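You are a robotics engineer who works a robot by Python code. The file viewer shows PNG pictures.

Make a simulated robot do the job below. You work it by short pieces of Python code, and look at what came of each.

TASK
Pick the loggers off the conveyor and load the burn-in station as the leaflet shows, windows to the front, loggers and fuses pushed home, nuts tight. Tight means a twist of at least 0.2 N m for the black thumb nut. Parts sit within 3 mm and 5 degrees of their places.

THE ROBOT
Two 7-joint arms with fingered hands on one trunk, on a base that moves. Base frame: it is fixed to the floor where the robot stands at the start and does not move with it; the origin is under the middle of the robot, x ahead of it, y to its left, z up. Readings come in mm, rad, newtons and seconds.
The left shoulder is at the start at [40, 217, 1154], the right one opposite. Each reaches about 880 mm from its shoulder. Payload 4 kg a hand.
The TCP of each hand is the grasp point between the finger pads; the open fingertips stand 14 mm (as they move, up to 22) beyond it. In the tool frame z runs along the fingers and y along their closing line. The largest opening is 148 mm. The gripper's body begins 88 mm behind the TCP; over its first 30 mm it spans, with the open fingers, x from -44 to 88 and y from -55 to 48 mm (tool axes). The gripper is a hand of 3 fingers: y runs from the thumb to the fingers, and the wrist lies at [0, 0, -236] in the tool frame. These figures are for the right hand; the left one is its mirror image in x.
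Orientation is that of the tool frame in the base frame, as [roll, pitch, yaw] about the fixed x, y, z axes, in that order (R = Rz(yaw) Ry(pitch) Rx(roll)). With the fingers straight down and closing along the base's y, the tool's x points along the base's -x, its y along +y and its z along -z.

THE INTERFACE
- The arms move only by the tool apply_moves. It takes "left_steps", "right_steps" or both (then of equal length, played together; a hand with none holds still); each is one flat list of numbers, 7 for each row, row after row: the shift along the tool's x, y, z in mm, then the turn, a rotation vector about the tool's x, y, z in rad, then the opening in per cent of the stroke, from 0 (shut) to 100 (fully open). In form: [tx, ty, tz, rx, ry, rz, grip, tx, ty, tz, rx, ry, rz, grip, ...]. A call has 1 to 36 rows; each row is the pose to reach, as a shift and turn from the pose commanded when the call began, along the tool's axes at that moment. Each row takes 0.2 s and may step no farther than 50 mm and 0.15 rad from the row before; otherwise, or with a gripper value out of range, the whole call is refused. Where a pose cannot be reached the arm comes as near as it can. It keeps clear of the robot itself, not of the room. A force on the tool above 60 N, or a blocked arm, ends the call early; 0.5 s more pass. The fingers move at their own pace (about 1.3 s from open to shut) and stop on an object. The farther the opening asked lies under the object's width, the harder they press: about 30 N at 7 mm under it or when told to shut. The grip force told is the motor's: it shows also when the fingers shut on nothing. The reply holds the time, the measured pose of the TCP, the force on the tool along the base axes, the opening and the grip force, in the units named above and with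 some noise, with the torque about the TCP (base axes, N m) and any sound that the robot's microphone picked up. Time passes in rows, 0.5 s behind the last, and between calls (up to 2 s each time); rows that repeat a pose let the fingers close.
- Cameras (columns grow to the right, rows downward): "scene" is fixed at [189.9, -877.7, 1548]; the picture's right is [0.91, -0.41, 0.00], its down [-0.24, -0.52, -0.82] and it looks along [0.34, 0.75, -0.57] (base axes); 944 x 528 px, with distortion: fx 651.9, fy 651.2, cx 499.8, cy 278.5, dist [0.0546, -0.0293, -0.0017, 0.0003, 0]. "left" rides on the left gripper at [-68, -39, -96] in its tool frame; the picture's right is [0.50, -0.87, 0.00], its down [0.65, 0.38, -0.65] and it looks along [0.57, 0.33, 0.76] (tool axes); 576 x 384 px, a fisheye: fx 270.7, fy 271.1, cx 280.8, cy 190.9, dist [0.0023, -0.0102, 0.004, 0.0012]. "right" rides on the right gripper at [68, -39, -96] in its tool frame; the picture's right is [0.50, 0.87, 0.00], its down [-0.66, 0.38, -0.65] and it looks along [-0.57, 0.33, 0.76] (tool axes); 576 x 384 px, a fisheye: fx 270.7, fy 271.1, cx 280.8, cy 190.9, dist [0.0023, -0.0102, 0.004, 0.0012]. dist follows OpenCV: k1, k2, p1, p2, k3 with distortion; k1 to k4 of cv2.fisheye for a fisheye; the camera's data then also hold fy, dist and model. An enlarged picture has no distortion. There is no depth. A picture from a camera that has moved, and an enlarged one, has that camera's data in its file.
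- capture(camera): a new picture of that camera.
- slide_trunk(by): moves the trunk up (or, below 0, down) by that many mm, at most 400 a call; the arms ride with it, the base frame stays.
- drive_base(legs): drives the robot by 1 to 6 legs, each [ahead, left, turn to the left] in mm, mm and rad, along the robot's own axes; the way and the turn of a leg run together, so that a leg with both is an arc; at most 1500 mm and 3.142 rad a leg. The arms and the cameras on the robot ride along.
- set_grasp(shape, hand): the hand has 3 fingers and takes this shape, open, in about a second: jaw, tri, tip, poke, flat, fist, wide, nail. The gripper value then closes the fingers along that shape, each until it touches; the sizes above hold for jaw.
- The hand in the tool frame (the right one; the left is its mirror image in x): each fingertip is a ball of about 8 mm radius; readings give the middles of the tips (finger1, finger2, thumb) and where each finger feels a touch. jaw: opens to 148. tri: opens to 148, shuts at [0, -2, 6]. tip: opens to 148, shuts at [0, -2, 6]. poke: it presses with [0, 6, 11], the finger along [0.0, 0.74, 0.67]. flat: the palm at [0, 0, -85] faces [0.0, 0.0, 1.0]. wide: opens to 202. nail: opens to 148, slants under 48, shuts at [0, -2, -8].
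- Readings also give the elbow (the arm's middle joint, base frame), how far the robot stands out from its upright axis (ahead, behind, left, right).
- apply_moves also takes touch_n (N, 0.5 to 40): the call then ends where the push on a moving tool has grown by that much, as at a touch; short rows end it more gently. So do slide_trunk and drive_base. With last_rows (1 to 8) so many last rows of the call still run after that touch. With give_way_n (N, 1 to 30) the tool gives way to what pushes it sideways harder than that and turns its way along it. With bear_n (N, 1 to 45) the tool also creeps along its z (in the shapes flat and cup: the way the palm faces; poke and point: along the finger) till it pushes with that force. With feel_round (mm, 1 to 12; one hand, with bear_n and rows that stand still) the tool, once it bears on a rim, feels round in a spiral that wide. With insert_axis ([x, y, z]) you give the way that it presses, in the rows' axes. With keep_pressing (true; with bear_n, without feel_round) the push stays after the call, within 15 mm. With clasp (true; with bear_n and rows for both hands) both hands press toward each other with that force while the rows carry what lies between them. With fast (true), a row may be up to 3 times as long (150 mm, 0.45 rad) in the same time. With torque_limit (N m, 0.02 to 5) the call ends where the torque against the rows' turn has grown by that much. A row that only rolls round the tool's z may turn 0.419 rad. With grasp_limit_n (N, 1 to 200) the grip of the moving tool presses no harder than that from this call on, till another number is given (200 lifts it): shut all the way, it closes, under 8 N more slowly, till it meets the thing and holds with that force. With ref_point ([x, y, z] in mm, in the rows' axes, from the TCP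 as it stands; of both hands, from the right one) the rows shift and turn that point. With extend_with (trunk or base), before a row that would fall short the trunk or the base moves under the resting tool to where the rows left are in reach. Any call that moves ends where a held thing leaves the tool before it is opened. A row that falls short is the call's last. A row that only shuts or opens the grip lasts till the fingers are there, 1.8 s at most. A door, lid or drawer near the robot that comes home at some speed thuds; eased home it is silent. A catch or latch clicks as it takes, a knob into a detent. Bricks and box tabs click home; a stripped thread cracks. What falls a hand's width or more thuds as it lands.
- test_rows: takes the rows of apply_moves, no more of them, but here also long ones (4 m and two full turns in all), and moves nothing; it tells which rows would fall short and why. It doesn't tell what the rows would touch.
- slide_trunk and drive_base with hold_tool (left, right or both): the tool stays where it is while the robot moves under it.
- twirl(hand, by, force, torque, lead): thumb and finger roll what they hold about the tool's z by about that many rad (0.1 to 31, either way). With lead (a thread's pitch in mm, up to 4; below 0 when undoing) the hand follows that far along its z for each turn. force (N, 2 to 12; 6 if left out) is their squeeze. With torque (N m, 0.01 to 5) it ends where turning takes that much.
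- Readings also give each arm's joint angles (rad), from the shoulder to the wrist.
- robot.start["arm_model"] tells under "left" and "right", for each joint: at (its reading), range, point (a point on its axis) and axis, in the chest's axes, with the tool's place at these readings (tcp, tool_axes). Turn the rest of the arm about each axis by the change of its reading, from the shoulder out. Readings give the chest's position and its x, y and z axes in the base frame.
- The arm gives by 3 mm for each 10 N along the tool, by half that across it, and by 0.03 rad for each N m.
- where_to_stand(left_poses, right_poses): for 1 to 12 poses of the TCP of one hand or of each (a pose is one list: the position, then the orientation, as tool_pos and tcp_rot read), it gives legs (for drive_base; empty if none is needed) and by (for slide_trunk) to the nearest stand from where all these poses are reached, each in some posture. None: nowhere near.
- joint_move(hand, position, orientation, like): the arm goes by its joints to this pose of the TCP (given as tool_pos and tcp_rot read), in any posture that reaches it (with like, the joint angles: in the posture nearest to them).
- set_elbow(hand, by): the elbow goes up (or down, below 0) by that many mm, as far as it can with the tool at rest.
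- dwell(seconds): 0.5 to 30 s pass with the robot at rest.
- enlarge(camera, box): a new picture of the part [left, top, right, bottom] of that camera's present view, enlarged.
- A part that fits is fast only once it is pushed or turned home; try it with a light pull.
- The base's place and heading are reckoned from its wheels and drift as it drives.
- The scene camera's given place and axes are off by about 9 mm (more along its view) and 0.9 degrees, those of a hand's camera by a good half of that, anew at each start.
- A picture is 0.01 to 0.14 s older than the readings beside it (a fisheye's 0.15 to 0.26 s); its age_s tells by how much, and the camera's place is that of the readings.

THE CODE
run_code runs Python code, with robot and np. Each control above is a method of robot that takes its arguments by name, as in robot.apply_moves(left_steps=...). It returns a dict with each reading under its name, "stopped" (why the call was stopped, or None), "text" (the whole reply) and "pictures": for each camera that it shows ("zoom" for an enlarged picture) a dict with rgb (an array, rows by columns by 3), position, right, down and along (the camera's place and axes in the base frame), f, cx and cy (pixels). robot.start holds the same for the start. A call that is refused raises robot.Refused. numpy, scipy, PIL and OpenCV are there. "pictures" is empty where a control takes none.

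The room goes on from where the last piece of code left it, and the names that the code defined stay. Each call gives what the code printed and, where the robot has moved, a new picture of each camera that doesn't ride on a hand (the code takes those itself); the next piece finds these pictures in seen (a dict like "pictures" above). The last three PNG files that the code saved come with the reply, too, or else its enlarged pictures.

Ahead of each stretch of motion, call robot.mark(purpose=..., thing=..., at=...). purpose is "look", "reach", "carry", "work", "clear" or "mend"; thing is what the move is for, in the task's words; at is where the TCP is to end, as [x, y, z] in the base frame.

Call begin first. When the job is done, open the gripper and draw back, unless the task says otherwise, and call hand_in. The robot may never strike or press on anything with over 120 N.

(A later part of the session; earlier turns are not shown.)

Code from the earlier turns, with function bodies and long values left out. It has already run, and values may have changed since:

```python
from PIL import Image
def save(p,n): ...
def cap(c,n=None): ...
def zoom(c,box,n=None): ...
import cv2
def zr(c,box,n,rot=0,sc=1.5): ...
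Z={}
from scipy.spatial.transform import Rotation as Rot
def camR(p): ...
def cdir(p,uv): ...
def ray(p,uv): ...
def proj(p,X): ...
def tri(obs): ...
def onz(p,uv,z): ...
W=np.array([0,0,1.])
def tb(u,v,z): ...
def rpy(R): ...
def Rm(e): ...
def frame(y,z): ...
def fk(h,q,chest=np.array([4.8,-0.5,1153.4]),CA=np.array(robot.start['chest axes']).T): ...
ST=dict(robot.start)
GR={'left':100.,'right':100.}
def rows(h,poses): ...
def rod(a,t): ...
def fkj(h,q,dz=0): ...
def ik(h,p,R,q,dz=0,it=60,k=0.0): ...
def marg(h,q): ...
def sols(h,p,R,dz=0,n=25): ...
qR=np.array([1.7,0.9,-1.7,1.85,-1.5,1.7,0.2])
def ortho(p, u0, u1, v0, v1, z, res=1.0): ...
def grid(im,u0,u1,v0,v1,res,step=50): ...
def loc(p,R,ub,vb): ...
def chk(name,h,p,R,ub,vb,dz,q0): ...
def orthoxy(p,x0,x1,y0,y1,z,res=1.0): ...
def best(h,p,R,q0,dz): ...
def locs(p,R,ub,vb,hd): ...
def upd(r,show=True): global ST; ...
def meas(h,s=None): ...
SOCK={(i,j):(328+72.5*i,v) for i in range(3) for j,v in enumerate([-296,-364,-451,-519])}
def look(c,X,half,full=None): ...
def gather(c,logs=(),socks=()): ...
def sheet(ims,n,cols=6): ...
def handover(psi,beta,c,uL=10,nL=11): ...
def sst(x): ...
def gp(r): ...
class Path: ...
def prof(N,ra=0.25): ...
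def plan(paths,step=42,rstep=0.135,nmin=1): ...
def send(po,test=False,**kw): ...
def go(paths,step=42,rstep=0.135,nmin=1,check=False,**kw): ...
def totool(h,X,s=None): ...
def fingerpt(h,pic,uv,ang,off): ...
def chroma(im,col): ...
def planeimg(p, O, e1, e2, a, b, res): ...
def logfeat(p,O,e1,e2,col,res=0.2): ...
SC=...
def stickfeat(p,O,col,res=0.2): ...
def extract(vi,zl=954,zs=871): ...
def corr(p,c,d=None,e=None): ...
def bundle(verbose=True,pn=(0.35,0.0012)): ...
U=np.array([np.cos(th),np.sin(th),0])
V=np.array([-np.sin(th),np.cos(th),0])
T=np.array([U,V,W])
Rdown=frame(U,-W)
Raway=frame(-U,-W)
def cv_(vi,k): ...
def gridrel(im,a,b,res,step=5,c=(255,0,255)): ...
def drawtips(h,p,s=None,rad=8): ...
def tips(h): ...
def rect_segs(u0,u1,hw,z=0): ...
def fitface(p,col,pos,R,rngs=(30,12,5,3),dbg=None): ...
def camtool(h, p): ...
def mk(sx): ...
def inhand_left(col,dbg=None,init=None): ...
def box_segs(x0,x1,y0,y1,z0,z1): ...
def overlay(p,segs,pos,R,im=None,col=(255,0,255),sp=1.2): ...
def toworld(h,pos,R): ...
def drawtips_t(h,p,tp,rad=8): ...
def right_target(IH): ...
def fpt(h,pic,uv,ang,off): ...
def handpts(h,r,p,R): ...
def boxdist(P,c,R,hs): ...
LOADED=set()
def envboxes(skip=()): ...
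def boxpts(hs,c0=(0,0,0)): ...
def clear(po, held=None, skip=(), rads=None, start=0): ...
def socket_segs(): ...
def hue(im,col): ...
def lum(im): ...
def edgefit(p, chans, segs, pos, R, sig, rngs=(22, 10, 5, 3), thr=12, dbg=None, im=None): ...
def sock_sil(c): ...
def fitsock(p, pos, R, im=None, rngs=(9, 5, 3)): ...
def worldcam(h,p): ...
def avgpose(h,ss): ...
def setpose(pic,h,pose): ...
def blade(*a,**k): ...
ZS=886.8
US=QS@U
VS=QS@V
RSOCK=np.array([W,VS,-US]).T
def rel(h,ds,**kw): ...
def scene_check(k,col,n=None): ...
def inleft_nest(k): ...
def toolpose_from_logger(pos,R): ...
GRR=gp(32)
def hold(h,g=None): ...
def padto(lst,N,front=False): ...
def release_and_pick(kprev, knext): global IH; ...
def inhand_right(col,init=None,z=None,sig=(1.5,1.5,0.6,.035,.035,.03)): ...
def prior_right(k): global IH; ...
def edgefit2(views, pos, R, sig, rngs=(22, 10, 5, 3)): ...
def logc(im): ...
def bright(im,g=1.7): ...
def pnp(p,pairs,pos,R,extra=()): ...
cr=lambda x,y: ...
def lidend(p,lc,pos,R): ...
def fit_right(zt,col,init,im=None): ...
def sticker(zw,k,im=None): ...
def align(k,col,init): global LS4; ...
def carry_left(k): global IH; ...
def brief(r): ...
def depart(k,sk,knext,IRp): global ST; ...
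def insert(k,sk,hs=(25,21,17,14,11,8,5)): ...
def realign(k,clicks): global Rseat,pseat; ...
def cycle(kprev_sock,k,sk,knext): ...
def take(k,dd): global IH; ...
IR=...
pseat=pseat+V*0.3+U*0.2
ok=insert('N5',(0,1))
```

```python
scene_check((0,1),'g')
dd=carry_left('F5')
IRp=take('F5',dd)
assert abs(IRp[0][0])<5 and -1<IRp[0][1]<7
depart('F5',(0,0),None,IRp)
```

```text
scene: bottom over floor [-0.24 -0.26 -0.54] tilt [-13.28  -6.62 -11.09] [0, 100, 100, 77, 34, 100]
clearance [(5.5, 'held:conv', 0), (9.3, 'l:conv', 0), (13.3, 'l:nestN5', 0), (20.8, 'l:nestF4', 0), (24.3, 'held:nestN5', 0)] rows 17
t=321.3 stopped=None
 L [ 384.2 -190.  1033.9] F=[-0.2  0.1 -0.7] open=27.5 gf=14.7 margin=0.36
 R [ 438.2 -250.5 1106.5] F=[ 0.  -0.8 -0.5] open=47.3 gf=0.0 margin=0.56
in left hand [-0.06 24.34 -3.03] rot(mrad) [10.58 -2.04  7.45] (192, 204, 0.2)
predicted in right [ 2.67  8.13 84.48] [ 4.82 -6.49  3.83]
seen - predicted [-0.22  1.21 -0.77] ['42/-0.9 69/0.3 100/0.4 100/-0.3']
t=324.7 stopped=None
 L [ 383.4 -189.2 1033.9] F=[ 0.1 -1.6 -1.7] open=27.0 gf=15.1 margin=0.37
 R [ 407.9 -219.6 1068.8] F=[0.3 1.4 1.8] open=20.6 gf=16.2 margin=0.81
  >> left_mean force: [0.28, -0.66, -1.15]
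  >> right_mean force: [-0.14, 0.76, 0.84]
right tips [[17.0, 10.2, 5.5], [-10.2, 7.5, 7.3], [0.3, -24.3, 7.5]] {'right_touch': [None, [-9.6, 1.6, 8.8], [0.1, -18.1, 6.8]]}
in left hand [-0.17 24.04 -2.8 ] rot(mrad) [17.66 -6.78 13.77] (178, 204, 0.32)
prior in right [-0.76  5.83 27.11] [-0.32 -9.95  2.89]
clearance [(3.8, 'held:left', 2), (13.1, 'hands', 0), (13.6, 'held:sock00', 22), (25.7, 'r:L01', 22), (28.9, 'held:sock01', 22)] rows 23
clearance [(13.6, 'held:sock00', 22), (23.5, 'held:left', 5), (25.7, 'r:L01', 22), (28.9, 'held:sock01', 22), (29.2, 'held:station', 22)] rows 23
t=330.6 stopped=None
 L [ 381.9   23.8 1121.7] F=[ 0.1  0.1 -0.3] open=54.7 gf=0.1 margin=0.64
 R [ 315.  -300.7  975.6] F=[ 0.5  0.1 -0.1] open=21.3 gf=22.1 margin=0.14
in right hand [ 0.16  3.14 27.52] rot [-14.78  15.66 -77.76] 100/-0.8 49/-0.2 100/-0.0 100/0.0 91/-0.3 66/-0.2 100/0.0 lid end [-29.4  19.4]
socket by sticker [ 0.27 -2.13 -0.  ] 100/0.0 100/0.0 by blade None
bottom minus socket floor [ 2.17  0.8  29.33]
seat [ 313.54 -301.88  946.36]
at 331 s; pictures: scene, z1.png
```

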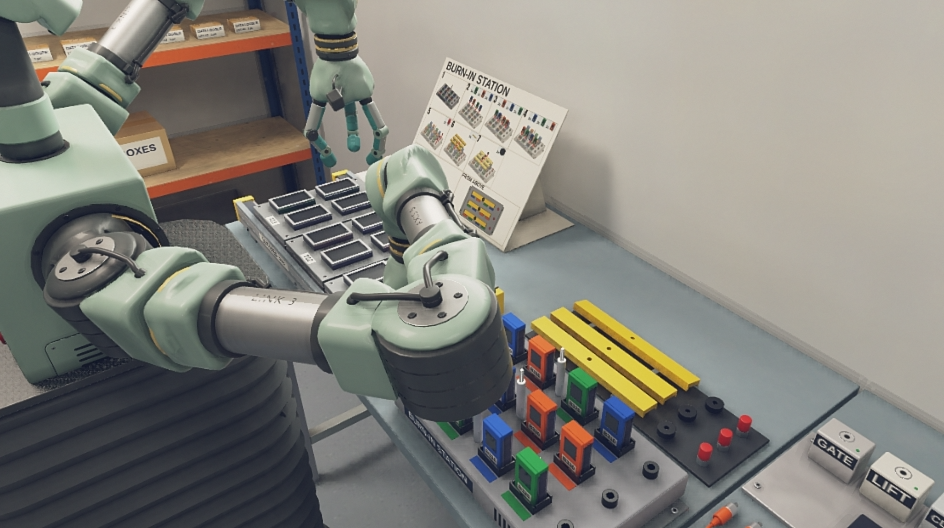

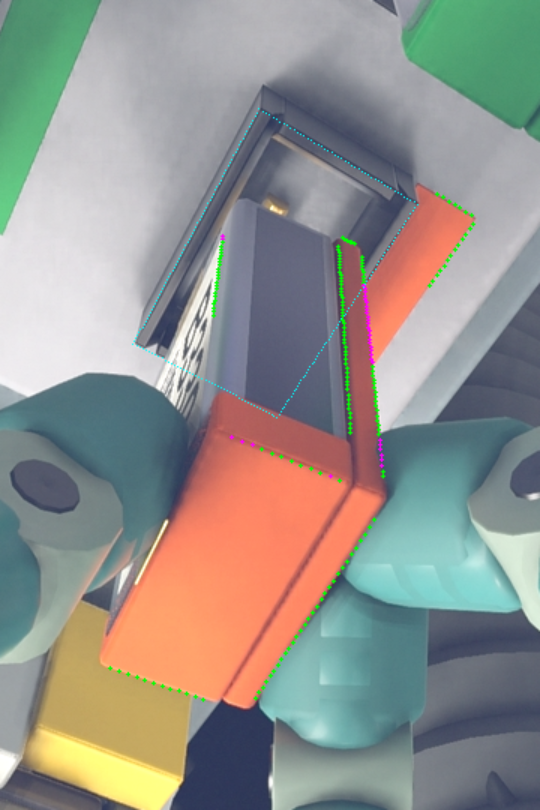

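```python
IR,pseat,Rseat,im=align((0,0),'o',IR)
pseat=pseat+V*0.3
print(send({'right':[(pseat+W*h_,Rseat,0) for h_ in(25,5,-8)]},test=True))
ok=insert('F5',(0,0)); print(ok)
save(cap('left'),'z1.png'); zoom('scene',[600,360,780,528],'z2.png')
```

```text
in right hand [ 0.15  3.16 27.52] rot [-15.14  15.39 -78.48] 100/-0.7 49/-0.2 100/-0.1 100/-0.1 91/-0.3 66/-0.2 100/0.0 lid end [-29.2  20.6]
socket by sticker [ 0.27 -2.13 -0.  ] 100/0.0 100/-0.0 by blade None
bottom minus socket floor [ 2.14  0.81 29.32]
every row is in reach
t=332.9 stopped=None
 L [ 381.8   23.7 1121.7] F=[-0.6 -0.2 -0.3] open=54.7 gf=0.1 margin=0.64
 R [ 311.5 -299.9  950.9] F=[ 0.4 -0.9 -0.7] open=21.3 gf=22.0 margin=0.13
over seat [-1.54  1.64  4.54]
t=334.5 stopped=None
 L [ 381.7   22.8 1120.3] F=[-0.1  0.8  0. ] open=54.7 gf=0.1 margin=0.64
 R [ 311.2 -300.9  944.5] F=[-1.3 -2.  13.7] open=21.4 gf=22.4 margin=0.12
  >> heard: snap
t=335.2 stopped=None
 L [ 382.9   22.1 1119.4] F=[-1.2 -0.2  0.4] open=54.7 gf=0.1 margin=0.64
 R [ 312.9 -300.3  944.8] F=[-0.7 -1.7 -1.4] open=21.6 gf=22.1 margin=0.13
over seat [-0.19  1.25 -1.56]
True
at 335 s; pictures: scene, z1.png, z2.png
```

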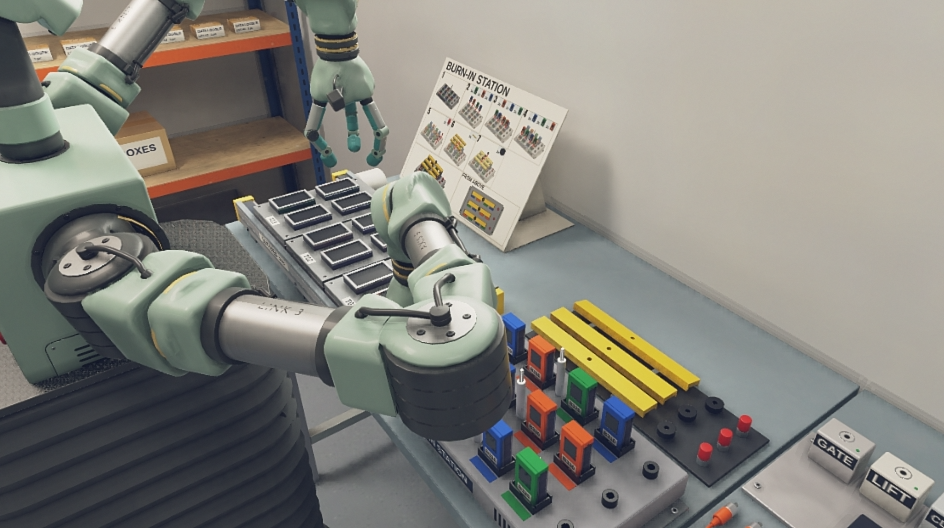

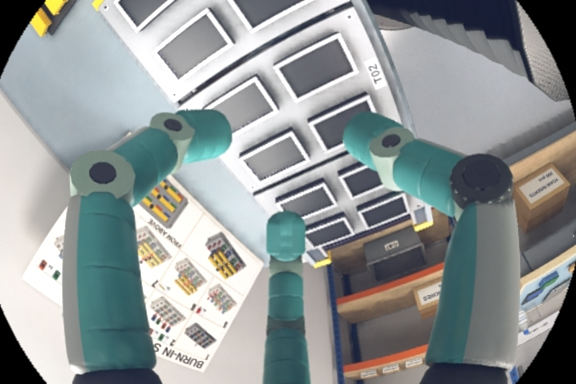

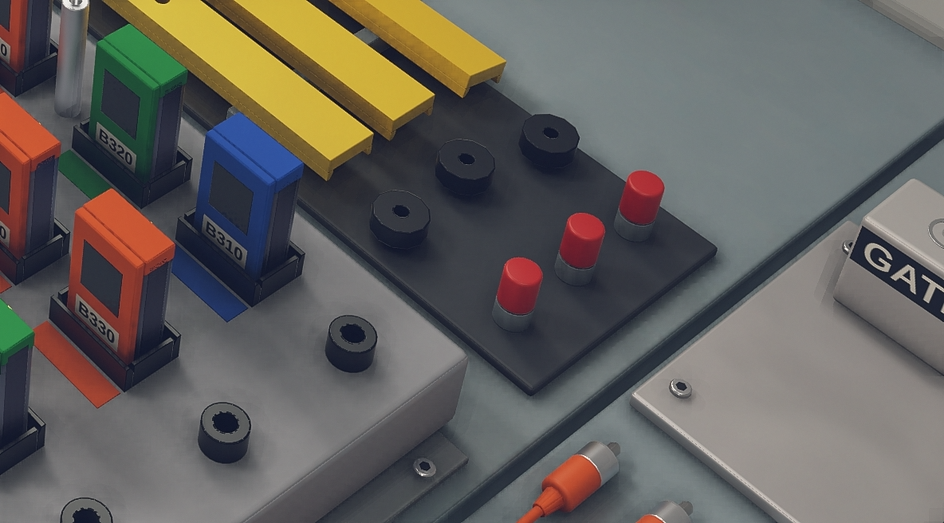

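```python
z=zoom('left',[120,215,270,360]); Image.fromarray(cv2.resize(np.rot90(z['rgb'],2).copy(),None,fx=1.6,fy=1.6,interpolation=cv2.INTER_CUBIC)).save('z1.png')
Z['s_fuse']=corr(zoom('scene',[690,405,770,470],'z2.png'),'scene')
Z['s_tray']=corr(zoom('scene',[520,290,780,480]),'scene')
Z['s_hold']=corr(zoom('scene',[545,450,675,528]),'scene')
Image.fromarray(bright(Z['s_hold']['rgb'])).save('z3.png')
```

```text
at 335 s; pictures: z1.png, z2.png, z3.png
```

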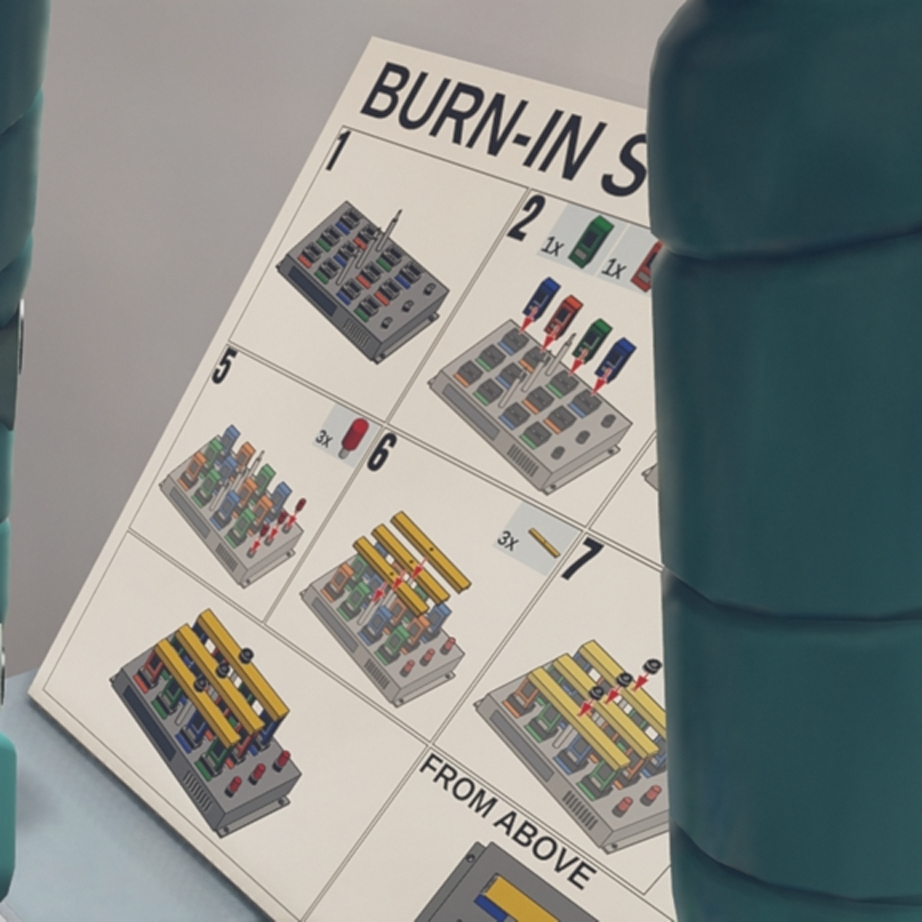

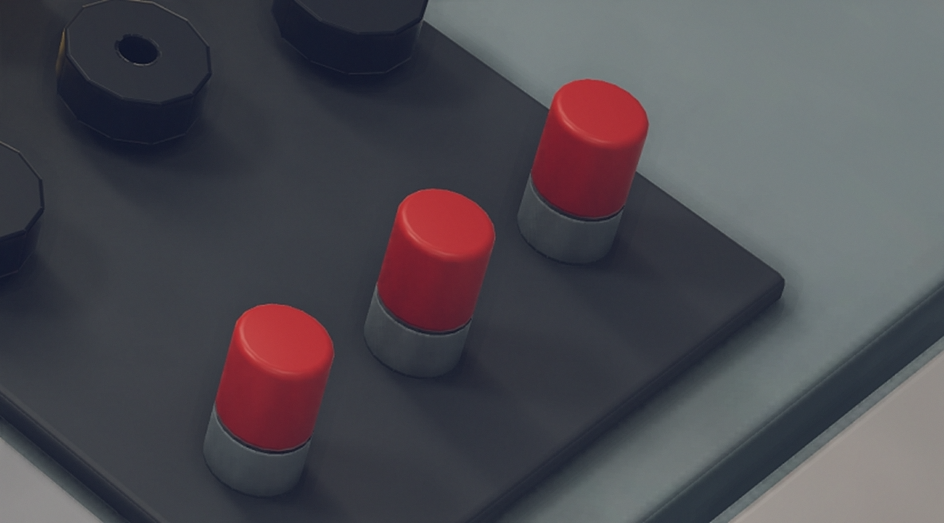

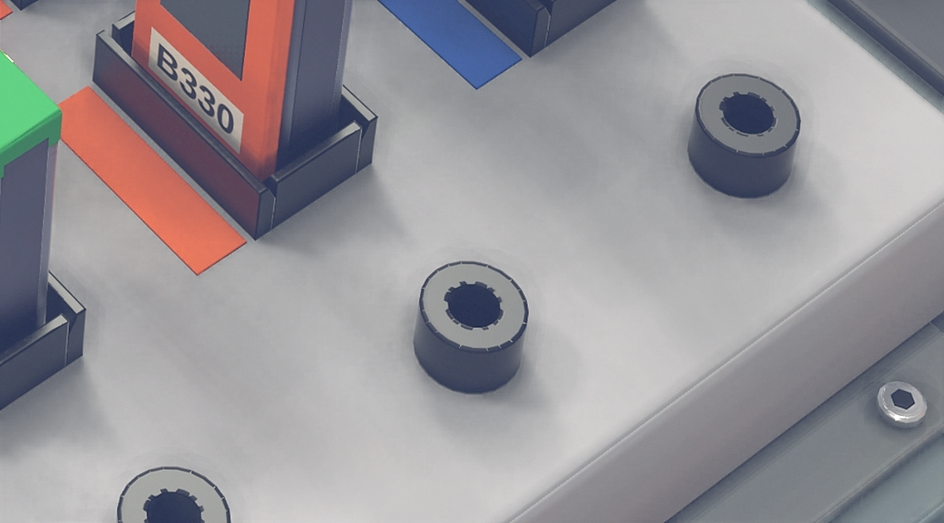

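```python
f1=cv_(1,None); f8=cv_(8,None)
Image.fromarray(cv2.resize(bright(f1['rgb'])[0:220,100:340],None,fx=4,fy=4,interpolation=cv2.INTER_CUBIC)).save('z1.png')
Image.fromarray(bright(Z['s_tray']['rgb'])).save('z2.png')
sb=corr(Z['s_st'],'scene')
for nm,a,b in[('bar1',(474,167),(162,45.5)),('bar2',(515,145),(119,29.5)),('bar3',(565,123),(76.5,13))]:
    X,e=tri([(sb,a),(f8,b)]); print(nm,T@X,e)
sh=Z['s_hold']
for nm,top,bot in[('h2',(748,113),(741,159)),('h1',(474,305),(468,352))]:
    B=onz(sh,bot,ZS); o,d=ray(sh,top); t=((B-o)[:2]@d[:2])/(d[:2]@d[:2]); print(nm,T@B,T@(o+t*d))
print(T@onz(sh,(174,511),ZS+12))
```

```text
bar1 [ 557.54 -366.79  874.07] [0.41 0.41]
bar2 [ 599.34 -366.41  873.41] [0.37 0.37]
bar3 [ 651.76 -367.05  868.82] [0.76 0.76]
h2 [ 461.55 -576.97  886.8 ] [ 461.3  -576.6   899.46]
h1 [ 391.33 -577.41  886.8 ] [ 391.17 -577.21  899.76]
[ 322.27 -576.6   898.8 ]
at 335 s; pictures: z1.png, z2.png
```

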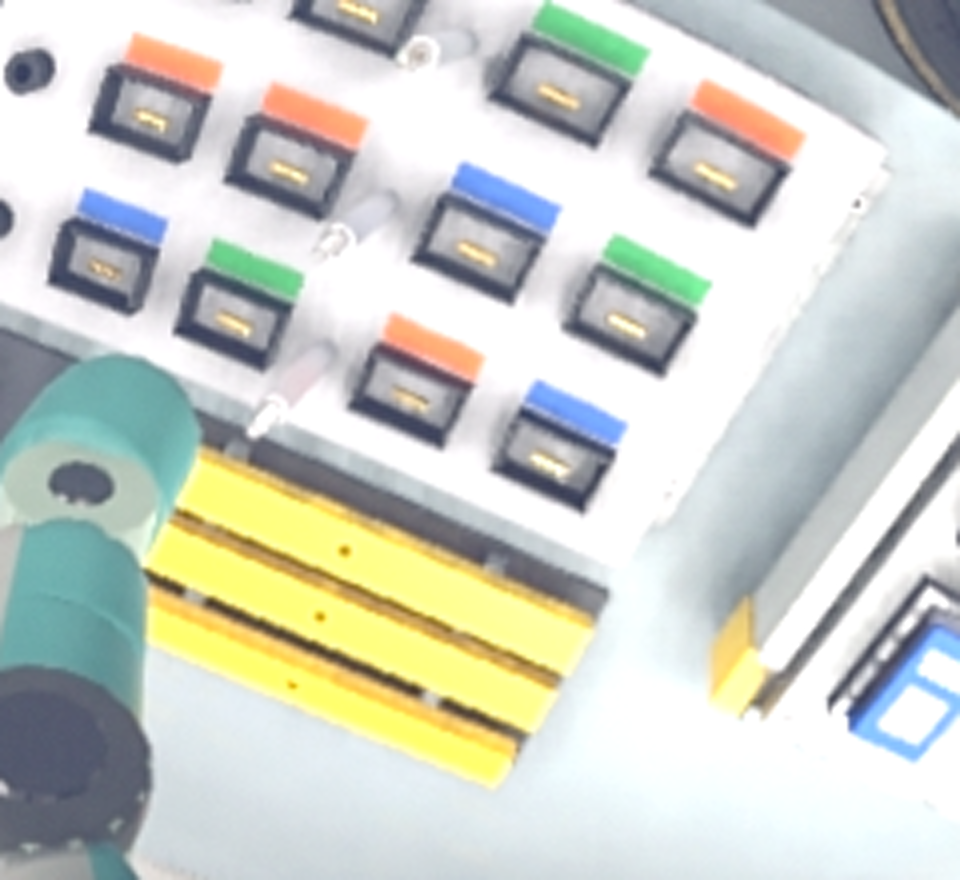

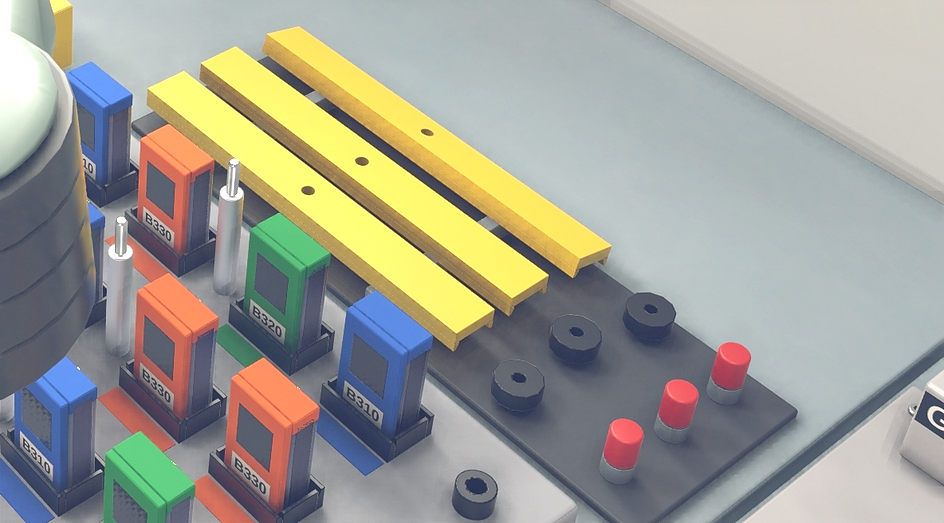

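```python
ze=corr(zoom('scene',[630,365,710,425]),'scene'); Image.fromarray(bright(ze['rgb'])).save('z1.png')
st=Z['s_tray']
for nm,uv in[('b1 right front',(456,335)),('b1 right back',(494,311)),('b1 left front',(148,89)),('b1 left back',(183,72)),('b2 right front',(510,299)),('b2 right back',(549,275)),('b2 left front',(201,63)),('b2 left back',(235,47))]: print(nm,T@onz(st,uv,873.6))
ze['rgb']=bright(ze['rgb'])
Image.fromarray(gridrel(planeimg(ze,tb(605,-497,865),W,-U,25,70,0.15)[0],25,70,0.15)).save('z2.png')
ims=[grid(ortho(p,520,690,-520,-220,873.6,0.4),520,690,-520,-220,0.4,20) for p in(f8,cv_(3,None))]
Image.fromarray(np.vstack(ims)).save('z3.png')
```

```text
b1 right front [ 543.01 -492.13  873.6 ]
b1 right back [ 571.34 -492.    873.6 ]
b1 left front [ 542.42 -243.28  873.6 ]
b1 left back [ 569.98 -242.88  873.6 ]
b2 right front [ 584.57 -491.01  873.6 ]
b2 right back [ 614.65 -491.18  873.6 ]
b2 left front [ 584.6  -242.47  873.6 ]
b2 left back [ 612.09 -242.47  873.6 ]
at 335 s; pictures: z1.png, z2.png, z3.png
```

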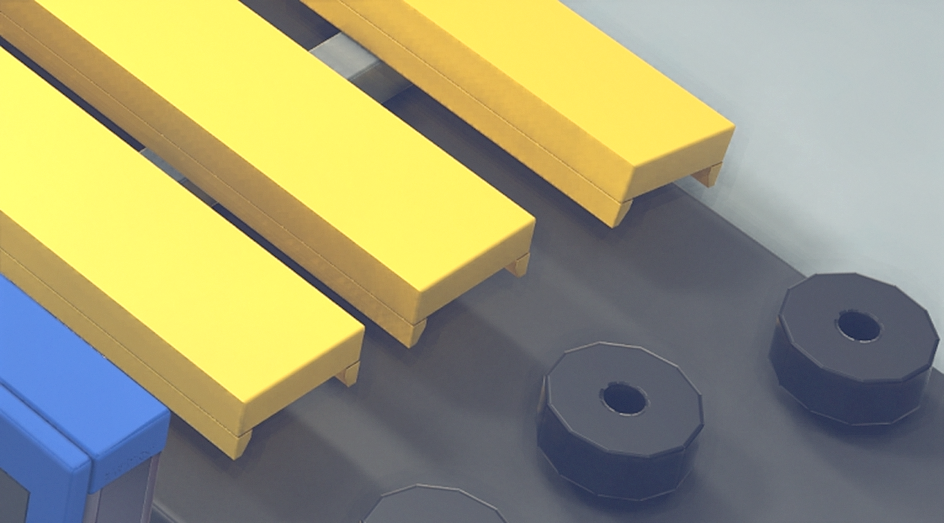

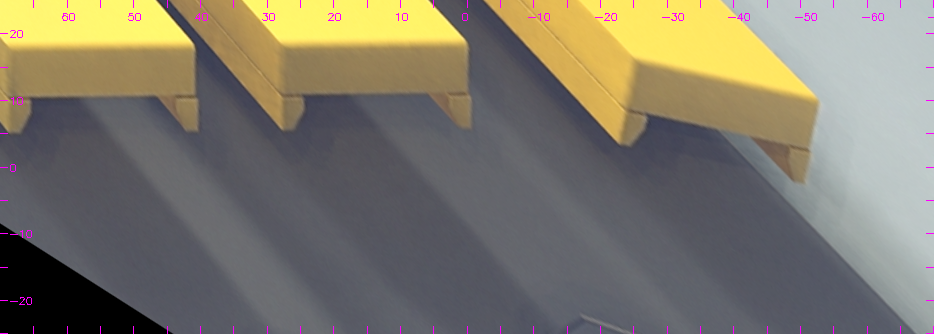

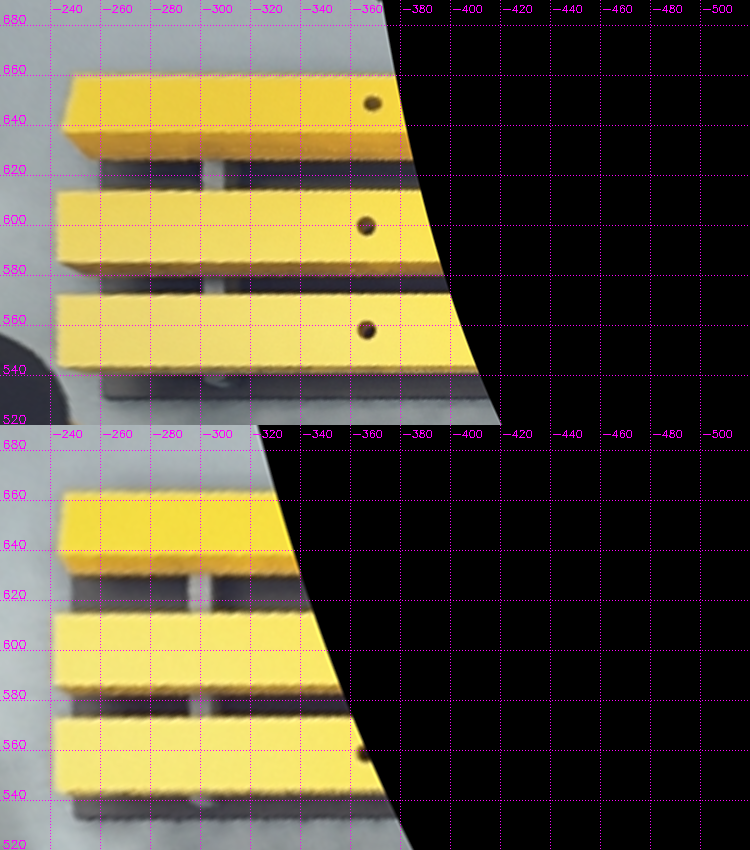

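```python
sf=Z['s_fuse']; st=Z['s_tray']
ZT=852.5
for nm,top,bot in[('f0',(283,339),(255,461)),('f1',(446,223),(416,343)),('f2',(600,112),(568,230))]:
    B=onz(sf,bot,ZT); o,d=ray(sf,top); t=((B-o)[:2]@d[:2])/(d[:2]@d[:2]); print(nm,T@B,T@(o+t*d))
for nm,uv in[('n0',(519,378)),('n1',(577,332)),('n2',(651,309))]: print(nm,T@onz(st,uv,ZT+10.5))
Rside=frame(V,-W)
for ub,vb,dz in[(-5,-255,0),(-5,-255,-80)]:
  print(ub,vb,dz)
  for u,v,z,R in[(645,-590,882,Rside),(635,-590,930,Rside),(321,-577,918,Rside),(321,-577,970,Rside),(642,-540,865,Rside),(650,-367,872,Raway),(640,-367,930,Raway),(313,-408,958,Raway),(313,-408,1010,Raway),(321,-408,970,Rside)]:
    m,q=best('right',*locs(tb(u,v,z),R,ub,vb,0.008),qR+[0,0,0,0,0,0,(1.5 if R is Rside else 0)],dz); print('  ',u,v,z,round(m,2),q)
```

```text
f0 [ 556.05 -588.48  852.5 ] [ 555.69 -587.81  881.84]
f1 [ 598.05 -588.3   852.5 ] [ 597.7  -587.62  881.51]
f2 [ 639.88 -587.89  852.5 ] [ 639.58 -587.25  881.21]
n0 [ 555.5  -525.07  863.  ]
n1 [ 603.86 -521.42  863.  ]
n2 [ 648.22 -533.5   863.  ]
-5 -255 0
   645 -590 882 0.77 [ 1.57  0.55 -1.74  0.81 -1.99  1.74  1.3 ]
   635 -590 930 0.81 [ 1.65  0.59 -1.71  0.91 -2.05  1.86  1.3 ]
   321 -577 918 0.11 [ 1.56  1.3  -1.56  2.41 -2.19  1.92  2.07]
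   321 -577 970 0.13 [ 1.78  1.29 -1.6   2.39 -2.08  2.02  2.01]
   642 -540 865 0.82 [ 1.55  0.5  -1.74  0.9  -1.99  1.7   1.45]
   650 -367 872 0.57 [ 1.52  0.17 -1.64  0.78 -2.1   1.79  0.06]
   640 -367 930 0.62 [ 1.61  0.22 -1.6   0.89 -2.14  1.91  0.06]
   313 -408 958 0.05 [ 1.84  0.71 -1.72  2.47 -1.94  1.72  1.21]
   313 -408 1010 0.09 [ 1.96  0.72 -1.65  2.42 -1.79  1.77  1.13]
   321 -408 970 0.08 [ 1.67  0.72 -1.46  2.43 -2.05  2.    2.64]
-5 -255 -80
   645 -590 882 0.76 [ 1.72  0.54 -1.79  0.8  -1.99  1.89  1.22]
   635 -590 930 0.8 [ 1.8   0.56 -1.77  0.84 -2.05  2.02  1.18]
   321 -577 918 0.15 [ 1.89  1.27 -1.62  2.37 -2.02  2.08  1.98]
   321 -577 970 0.21 [ 2.09  1.24 -1.66  2.3  -1.94  2.19  1.9 ]
   642 -540 865 0.82 [ 1.68  0.51 -1.72  0.91 -2.04  1.88  1.37]
   650 -367 872 0.58 [ 1.64  0.18 -1.6   0.78 -2.15  1.96 -0.03]
   640 -367 930 0.59 [ 1.75  0.19 -1.63  0.82 -2.12  2.06 -0.05]
   313 -408 958 0.13 [ 2.03  0.72 -1.62  2.39 -1.72  1.81  1.08]
   313 -408 1010 0.22 [ 2.14  0.72 -1.57  2.3  -1.61  1.9   0.98]
   321 -408 970 0.17 [ 1.98  0.72 -1.53  2.34 -1.75  1.92  2.59]
at 335 s; pictures: none, as the robot has not moved
```

```python
LOADED.add((0,0)); pr,Rr=meas('right'); pl,Rl=meas('left'); GR['right']=GRR
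pe=tb(500,-350,1020)
PR=Path('right',[pr+W*85,tb(400,-325,1035),pe],Rside,gp(20),rr=(0.22,1),gr=(0.3,1)); PL=Path('left',[tb(375,120,1140)],Rdown)
po=plan([PL,PR],step=38); po={'left':[(pl,Rl,GR['left'])]+po['left'],'right':[(pr,Rr,GRR)]+po['right']}
c=clear(po,skip=('L00',)); t=send(po,test=True); print(t); assert c>5 and t.startswith('every')
robot.mark(purpose='clear',thing='orange logger',at=pe.tolist())
r=send(po); print(r['robot x, y, heading'],r['stands out'])
for k in SOCK: scene_check(k,SC[k])
```

```text
clearance [(14.3, 'r:L01', 0), (14.9, 'r:L10', 0), (29.0, 'r:sock00', 0), (32.3, 'r:sock01', 0), (39.2, 'r:L11', 0)] rows 24
every row is in reach
t=341.6 stopped=None
 L [ 373.8  121.3 1141.1] F=[-0.3  0.3 -0.1] open=54.7 gf=0.0 margin=0.45
 R [ 498.2 -349.1 1021.9] F=[0.2 0.5 0.1] open=23.6 gf=0.1 margin=0.76
[-28.2, -31.9, 0.216] [588.0, 276.0, 464.0, 546.0]
scene: bottom over floor [-0.48  0.03 -0.33] tilt [-4.62  2.5  -4.  ] [100, 100, 100, 100, 80, 100]
scene: bottom over floor [-0.23 -0.31 -0.55] tilt [-14.88  -6.99 -10.08] [0, 100, 88, 66, 19, 87]
scene: bottom over floor [-0.33  0.02 -0.46] tilt [-2.87  4.63 -1.77] [100, 100, 100, 100, 88, 12]
scene: bottom over floor [-0.28 -0.   -0.69] tilt [-4.31  1.21 -7.3 ] [0, 100, 88, 88, 76, 12]
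scene: bottom over floor [-0.22 -0.23 -0.4 ] tilt [-10.24  -6.05 -17.48] [0, 100, 77, 77, 57, 25]
scene: bottom over floor [-0.45  0.11 -0.46] tilt [-2.29  4.27 -4.03] [100, 100, 100, 100, 86, 12]
scene: bottom over floor [-0.2   0.15 -0.38] tilt [  2.29  -0.26 -11.45] [100, 100, 100, 100, 84, 12]
scene: bottom over floor [-0.24  0.11 -0.57] tilt [-1.26  1.04 -6.8 ] [100, 100, 100, 100, 82, 100]
scene: bottom over floor [-0.29  0.16 -0.57] tilt [ 0.31  2.42 -1.12] [100, 100, 100, 100, 88, 100]
scene: bottom over floor [-0.09  0.27 -0.38] tilt [ 3.62 -4.15 -4.89] [95, 100, 100, 100, 86, 12]
scene: bottom over floor [-0.36 -0.12 -0.56] tilt [-10.16   0.1  -16.86] [0, 100, 77, 77, 75, 25]
scene: bottom over floor [-0.11  0.19 -0.6 ] tilt [ 1.43 -1.35 -4.15] [100, 100, 100, 100, 76, 100]
at 342 s; pictures: scene, 574_zoom.png, 575_zoom.png, 576_zoom.png
```

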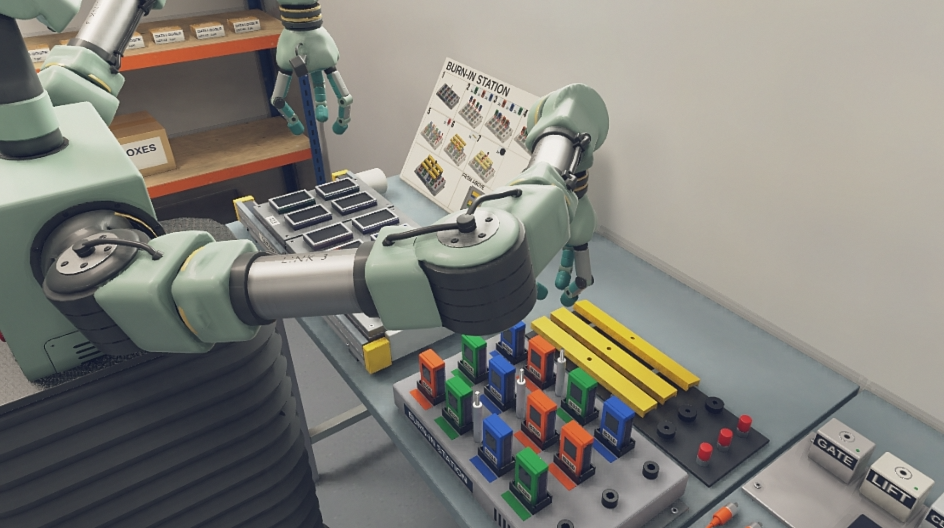

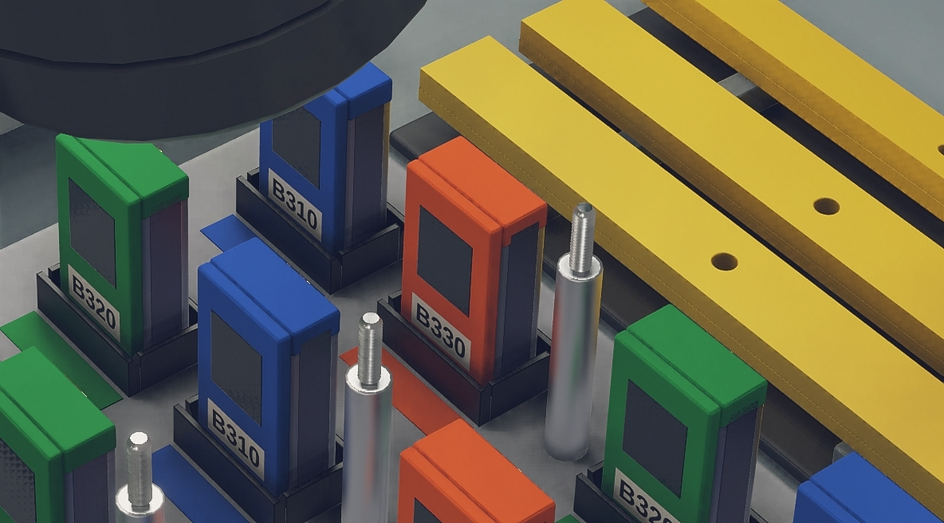

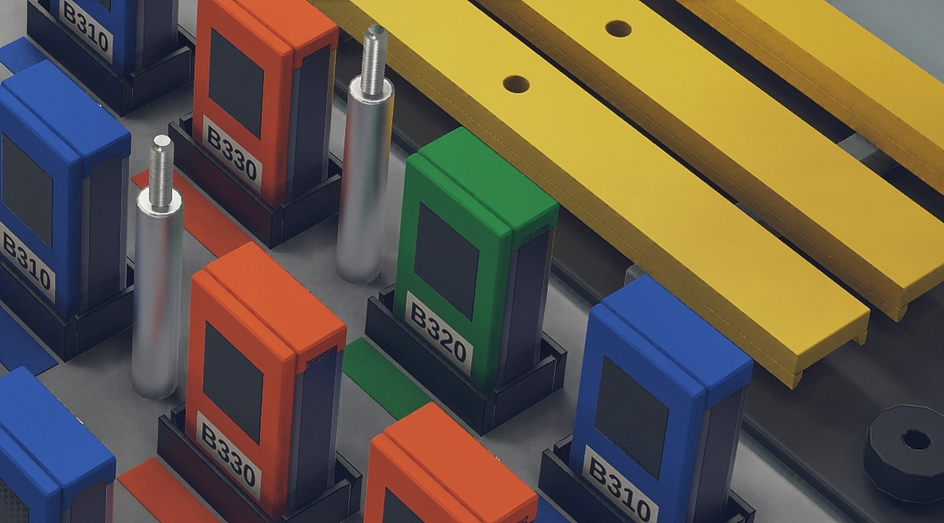

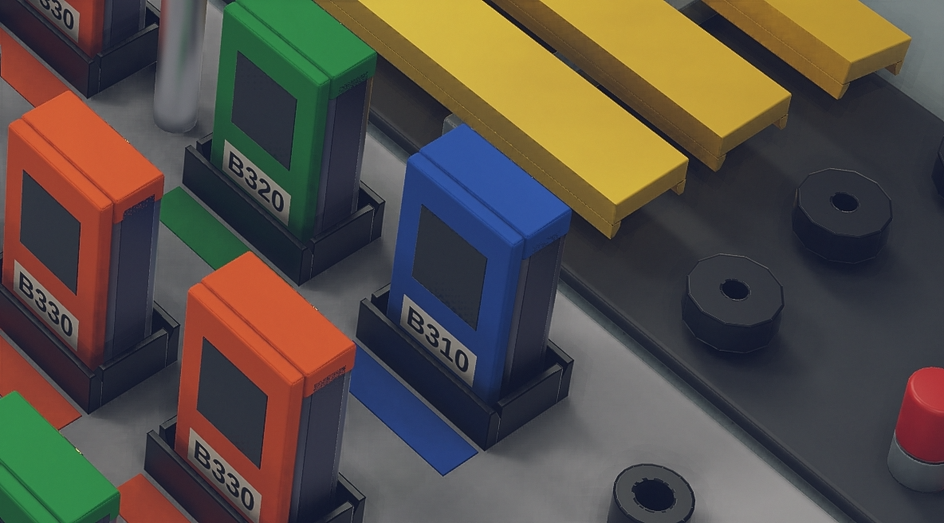

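```python
f3=cv_(3,None)
for uv in[(478,180),(520,268),(560,95)]: print('cabinet foot',T@onz(f3,uv,0))
fb=worldcam('right',cap('right','z1.png')); Z['r_bars']=worldcam('right',zoom('right',[60,0,330,200],'z2.png'))
Image.fromarray(grid(ortho(f3,-700,300,-1500,0,0,2.5),-700,300,-1500,0,2.5,250)).save('z3.png')
```

```text
cabinet foot [-1203.27  -275.38     0.  ]
cabinet foot [-3560.96    84.67     0.  ]
cabinet foot [-1278.89 -1209.72     0.  ]
at 342 s; pictures: z1.png, z2.png, z3.png
```

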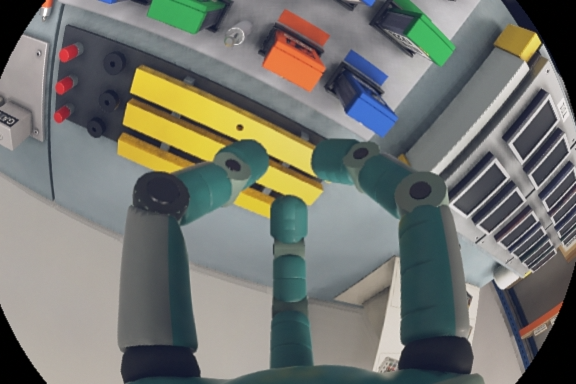

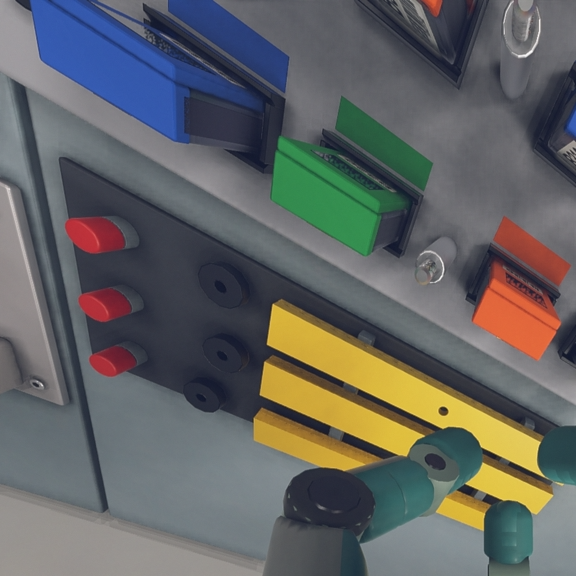

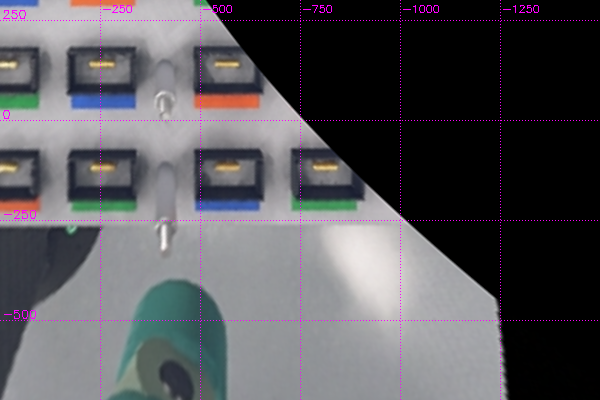

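```python
rb=Z['r_bars']
for nm,a,b in[('f0',(sf,(283,339)),(82,234)),('f1',(sf,(446,223)),(94,306)),('f2',(sf,(600,112)),(103,363)),('n0',(st,(519,378)),(220,287)),('n1',(st,(577,332)),(222,355)),('n2',(st,(651,309)),(201,396)),('bar1',(corr(Z['s_st'],'scene'),(474,167)),(443.5,411.5)),('post2',(corr(Z['s_sock'],'scene'),(616,150)),(423,275))]:
    X,e=tri([a,(rb,b)]); print(nm,T@X,e)
x,y,hd=ST['robot x, y, heading']; d=tb(-24,-255,0)[:2]-[x,y]; leg=[float(d@[np.cos(hd),np.sin(hd)]),float(d@[-np.sin(hd),np.cos(hd)]),0.0]; print(leg)
robot.mark(purpose='reach',thing='fuse',at=(meas('right')[0]+np.r_[d,0]).tolist())
r=upd(robot.drive_base(legs=[leg]),False); brief(r); print(r['robot x, y, heading'],T@np.r_[r['robot x, y, heading'][:2],0])
save(cap('right'),'z1.png')
```

```text
f0 [ 559.89 -585.19  876.02] [0.57 0.57]
f1 [ 602.05 -585.09  875.72] [0.69 0.69]
f2 [ 643.49 -585.03  875.84] [0.95 0.95]
n0 [ 557.21 -524.03  861.07] [0.1 0.1]
n1 [ 605.12 -520.53  861.29] [0.2 0.2]
n2 [ 648.8  -532.94  861.66] [0.51 0.51]
bar1 [ 561.62 -363.61  869.56] [0.04 0.04]
post2 [ 462.2  -404.39  968.98] [0.31 0.31]
[8.308987552456193, -229.68164089862978, 0.0]
t=343.9 stopped=None
 L [ 385.2 -112.  1140.3] F=[ 0.2  0.4 -0.1] open=54.7 gf=0.1 margin=0.46
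 R [ 511.8 -580.8 1021.8] F=[ 0.5 -1.3  0.1] open=23.6 gf=0.1 margin=0.76
[31.1, -263.9, 0.221] [ -24.03 -264.64    0.  ]
at 344 s; pictures: scene, z1.png
```

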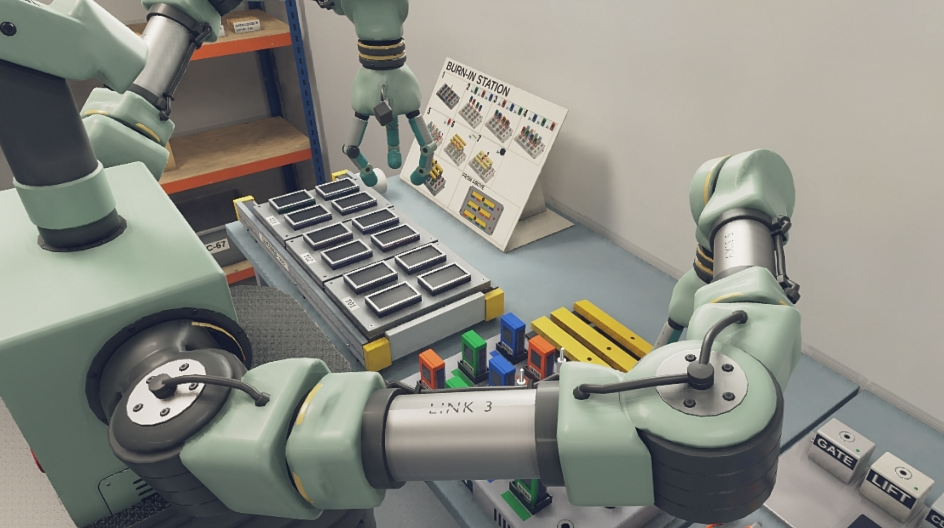

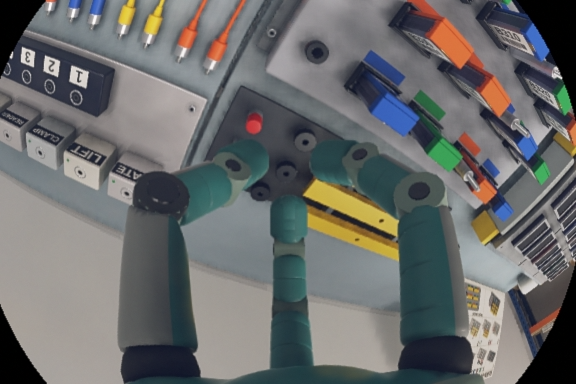

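```python
def station_fit(boxes,keys,init=(np.zeros(3),np.eye(3)),rngs=(30,14,6,3),sig=(6,6,2,.002,.002,.01)):
    views=[]; c0=tb(430,-480,ZS); Rs=np.array([US,VS,W]).T
    for b in boxes:
        z=zoom('right',b); zw=worldcam('right',z); segs=[]; chans=[hue(z['rgb'],c) for c in 'ogb']
        for k in keys:
            o=tb(*SOCK[k],ZS)-c0; ch='ogb'.index(SC[k])
            cand=[(o+Rs@[-28.2,-20,0],o+Rs@[-28.2,20,0],US,ch),(o+Rs@[-27,-22.1,0],o+Rs@[-18,-22.1,0],VS,ch)]
            oc=o+RSOCK@[32,0,10]
            for a,b_,dn in[((22.2,-9,0),(22.2,9,0),(1,0,0)),((-2.7,-9,0),(-2.7,9,0),(-1,0,0)),((0,-11,0),(20,-11,0),(0,-1,0)),((0,11,0),(20,11,0),(0,1,0))]:
                if (zw['position']-tb(*SOCK[k],ZS))@U<-40: cand.append((oc+RSOCK@np.array(a,float)-W*0.4,oc+RSOCK@np.array(b_,float)-W*0.4,RSOCK@dn,ch))
            for s_ in cand:
                px=proj(zw,[c0+init[0]+s_[0],c0+init[0]+s_[1]])
                if (px>15).all() and (px<560).all(): segs.append(s_)
        if segs: views.append((zw,chans,segs,1,bright(z['rgb'])))
    p,R,q=edgefit2(views,c0+init[0],init[1],sig,rngs=rngs); sheet([v[4] for v in views],'z1.png',2)
    print('offset',T@(p-c0),'rot',T@Rot.from_matrix(R).as_rotvec()*1000,q); return p-c0,R
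OFF=station_fit([[335,30,465,160],[385,0,525,110]],[(2,3),(2,2),(1,3),(1,2),(2,1)])
z=zoom('right',[215,95,330,215]); Image.fromarray(bright(z['rgb'],2.0)).save('z2.png'); Z['r_t2']=worldcam('right',z)
z=zoom('right',[290,25,345,80]); Image.fromarray(bright(z['rgb'],2.0)).save('z3.png'); Z['r_h2']=worldcam('right',z)
```

```text
offset [3.94 1.1  0.06] rot [-1.04 -0.14  2.82] ['100/0.0 100/-0.1 100/-0.2 100/-0.5 0/9.0 100/0.0 100/0.4', '100/0.1 100/-0.1 85/0.3 100/0.5 55/-0.1 0/9.0']
at 344 s; pictures: z1.png, z2.png, z3.png
```

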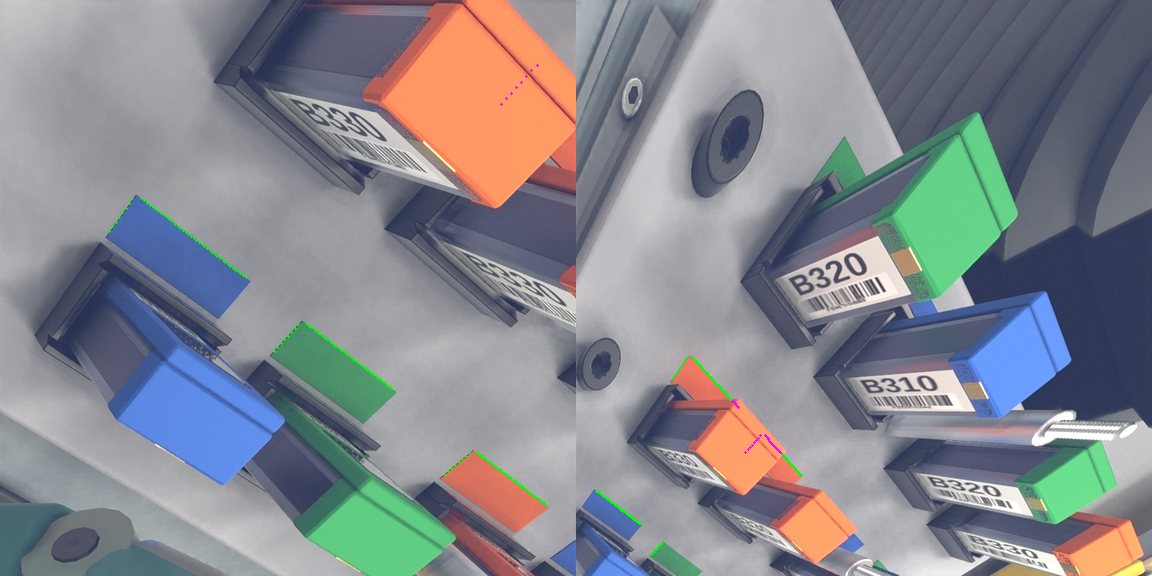

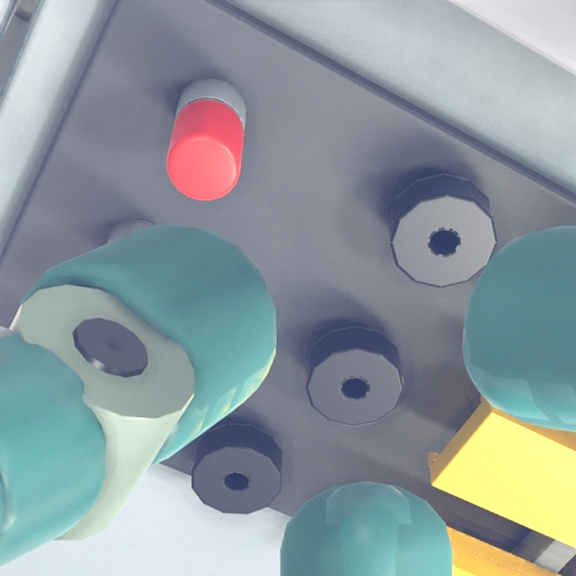

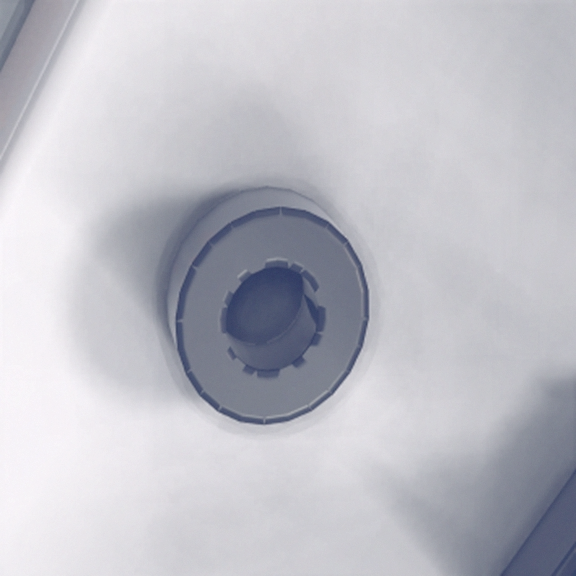

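```python
ps=cap('scene','s.png'); pr=cap('right','r.png'); 
z=zoom('right',[150,30,480,330],'z.png')
print(ST['text'])
print(Z.keys())
```

```text
time_s: 343.9
left_tool_pos: [400.0, -30.1, 1140.3]
left_tcp_rot: [-3.141, 0.003, 1.779]
left_ft_force: [0.1, 0.4, -0.1]
left_ft_torque: [-0.03, 0.0, 0.0]
left_opening: 54.7
left_gripper_force: 0.1
left_shape: jaw
left_fingertips: [[-30.3, 16.9, 5.8], [30.0, 17.1, 6.1], [0.5, -35.4, 5.9]]
left_joint angles: [2.332, 0.583, -1.883, 1.888, -1.518, 1.836, -2.546]
left_elbow: [215.9, 185.0, 1371.6]
right_tool_pos: [620.7, -462.7, 1021.8]
right_tcp_rot: [-3.141, 0.0, -2.929]
right_ft_force: [0.8, -1.2, 0.1]
right_ft_torque: [-0.01, 0.0, -0.01]
right_opening: 23.6
right_gripper_force: 0.1
right_shape: jaw
right_fingertips: [[16.4, 9.6, 6.2], [-16.6, 10.0, 6.3], [-0.3, -20.2, 6.4]]
right_joint angles: [1.84, 0.866, -1.674, 1.538, -2.103, 2.066, 1.553]
right_elbow: [420.1, -661.0, 1224.6]
trunk travel left (down, up): [-330.0, 176.0]
robot x, y, heading: [31.1, -263.9, 0.221]
stands out: [589.0, 276.0, 461.0, 548.0]
chest position: [35.3, -259.3, 1158.7]
chest axes: [[0.9755, 0.22, -0.0044], [-0.2199, 0.9755, 0.0022], [0.0048, -0.0011, 1.0]]
dict_keys(['r_st', 'r_cv', 'l_cv', 's_st', 's_cv', 's_cvall', 'l_cv2', 's_hand', 's_sock', 'r_base', 's_fuse', 's_tray', 's_hold', 'r_bars', 'r_t2', 'r_h2'])
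at 344 s; pictures: s.png, r.png, z.png
```

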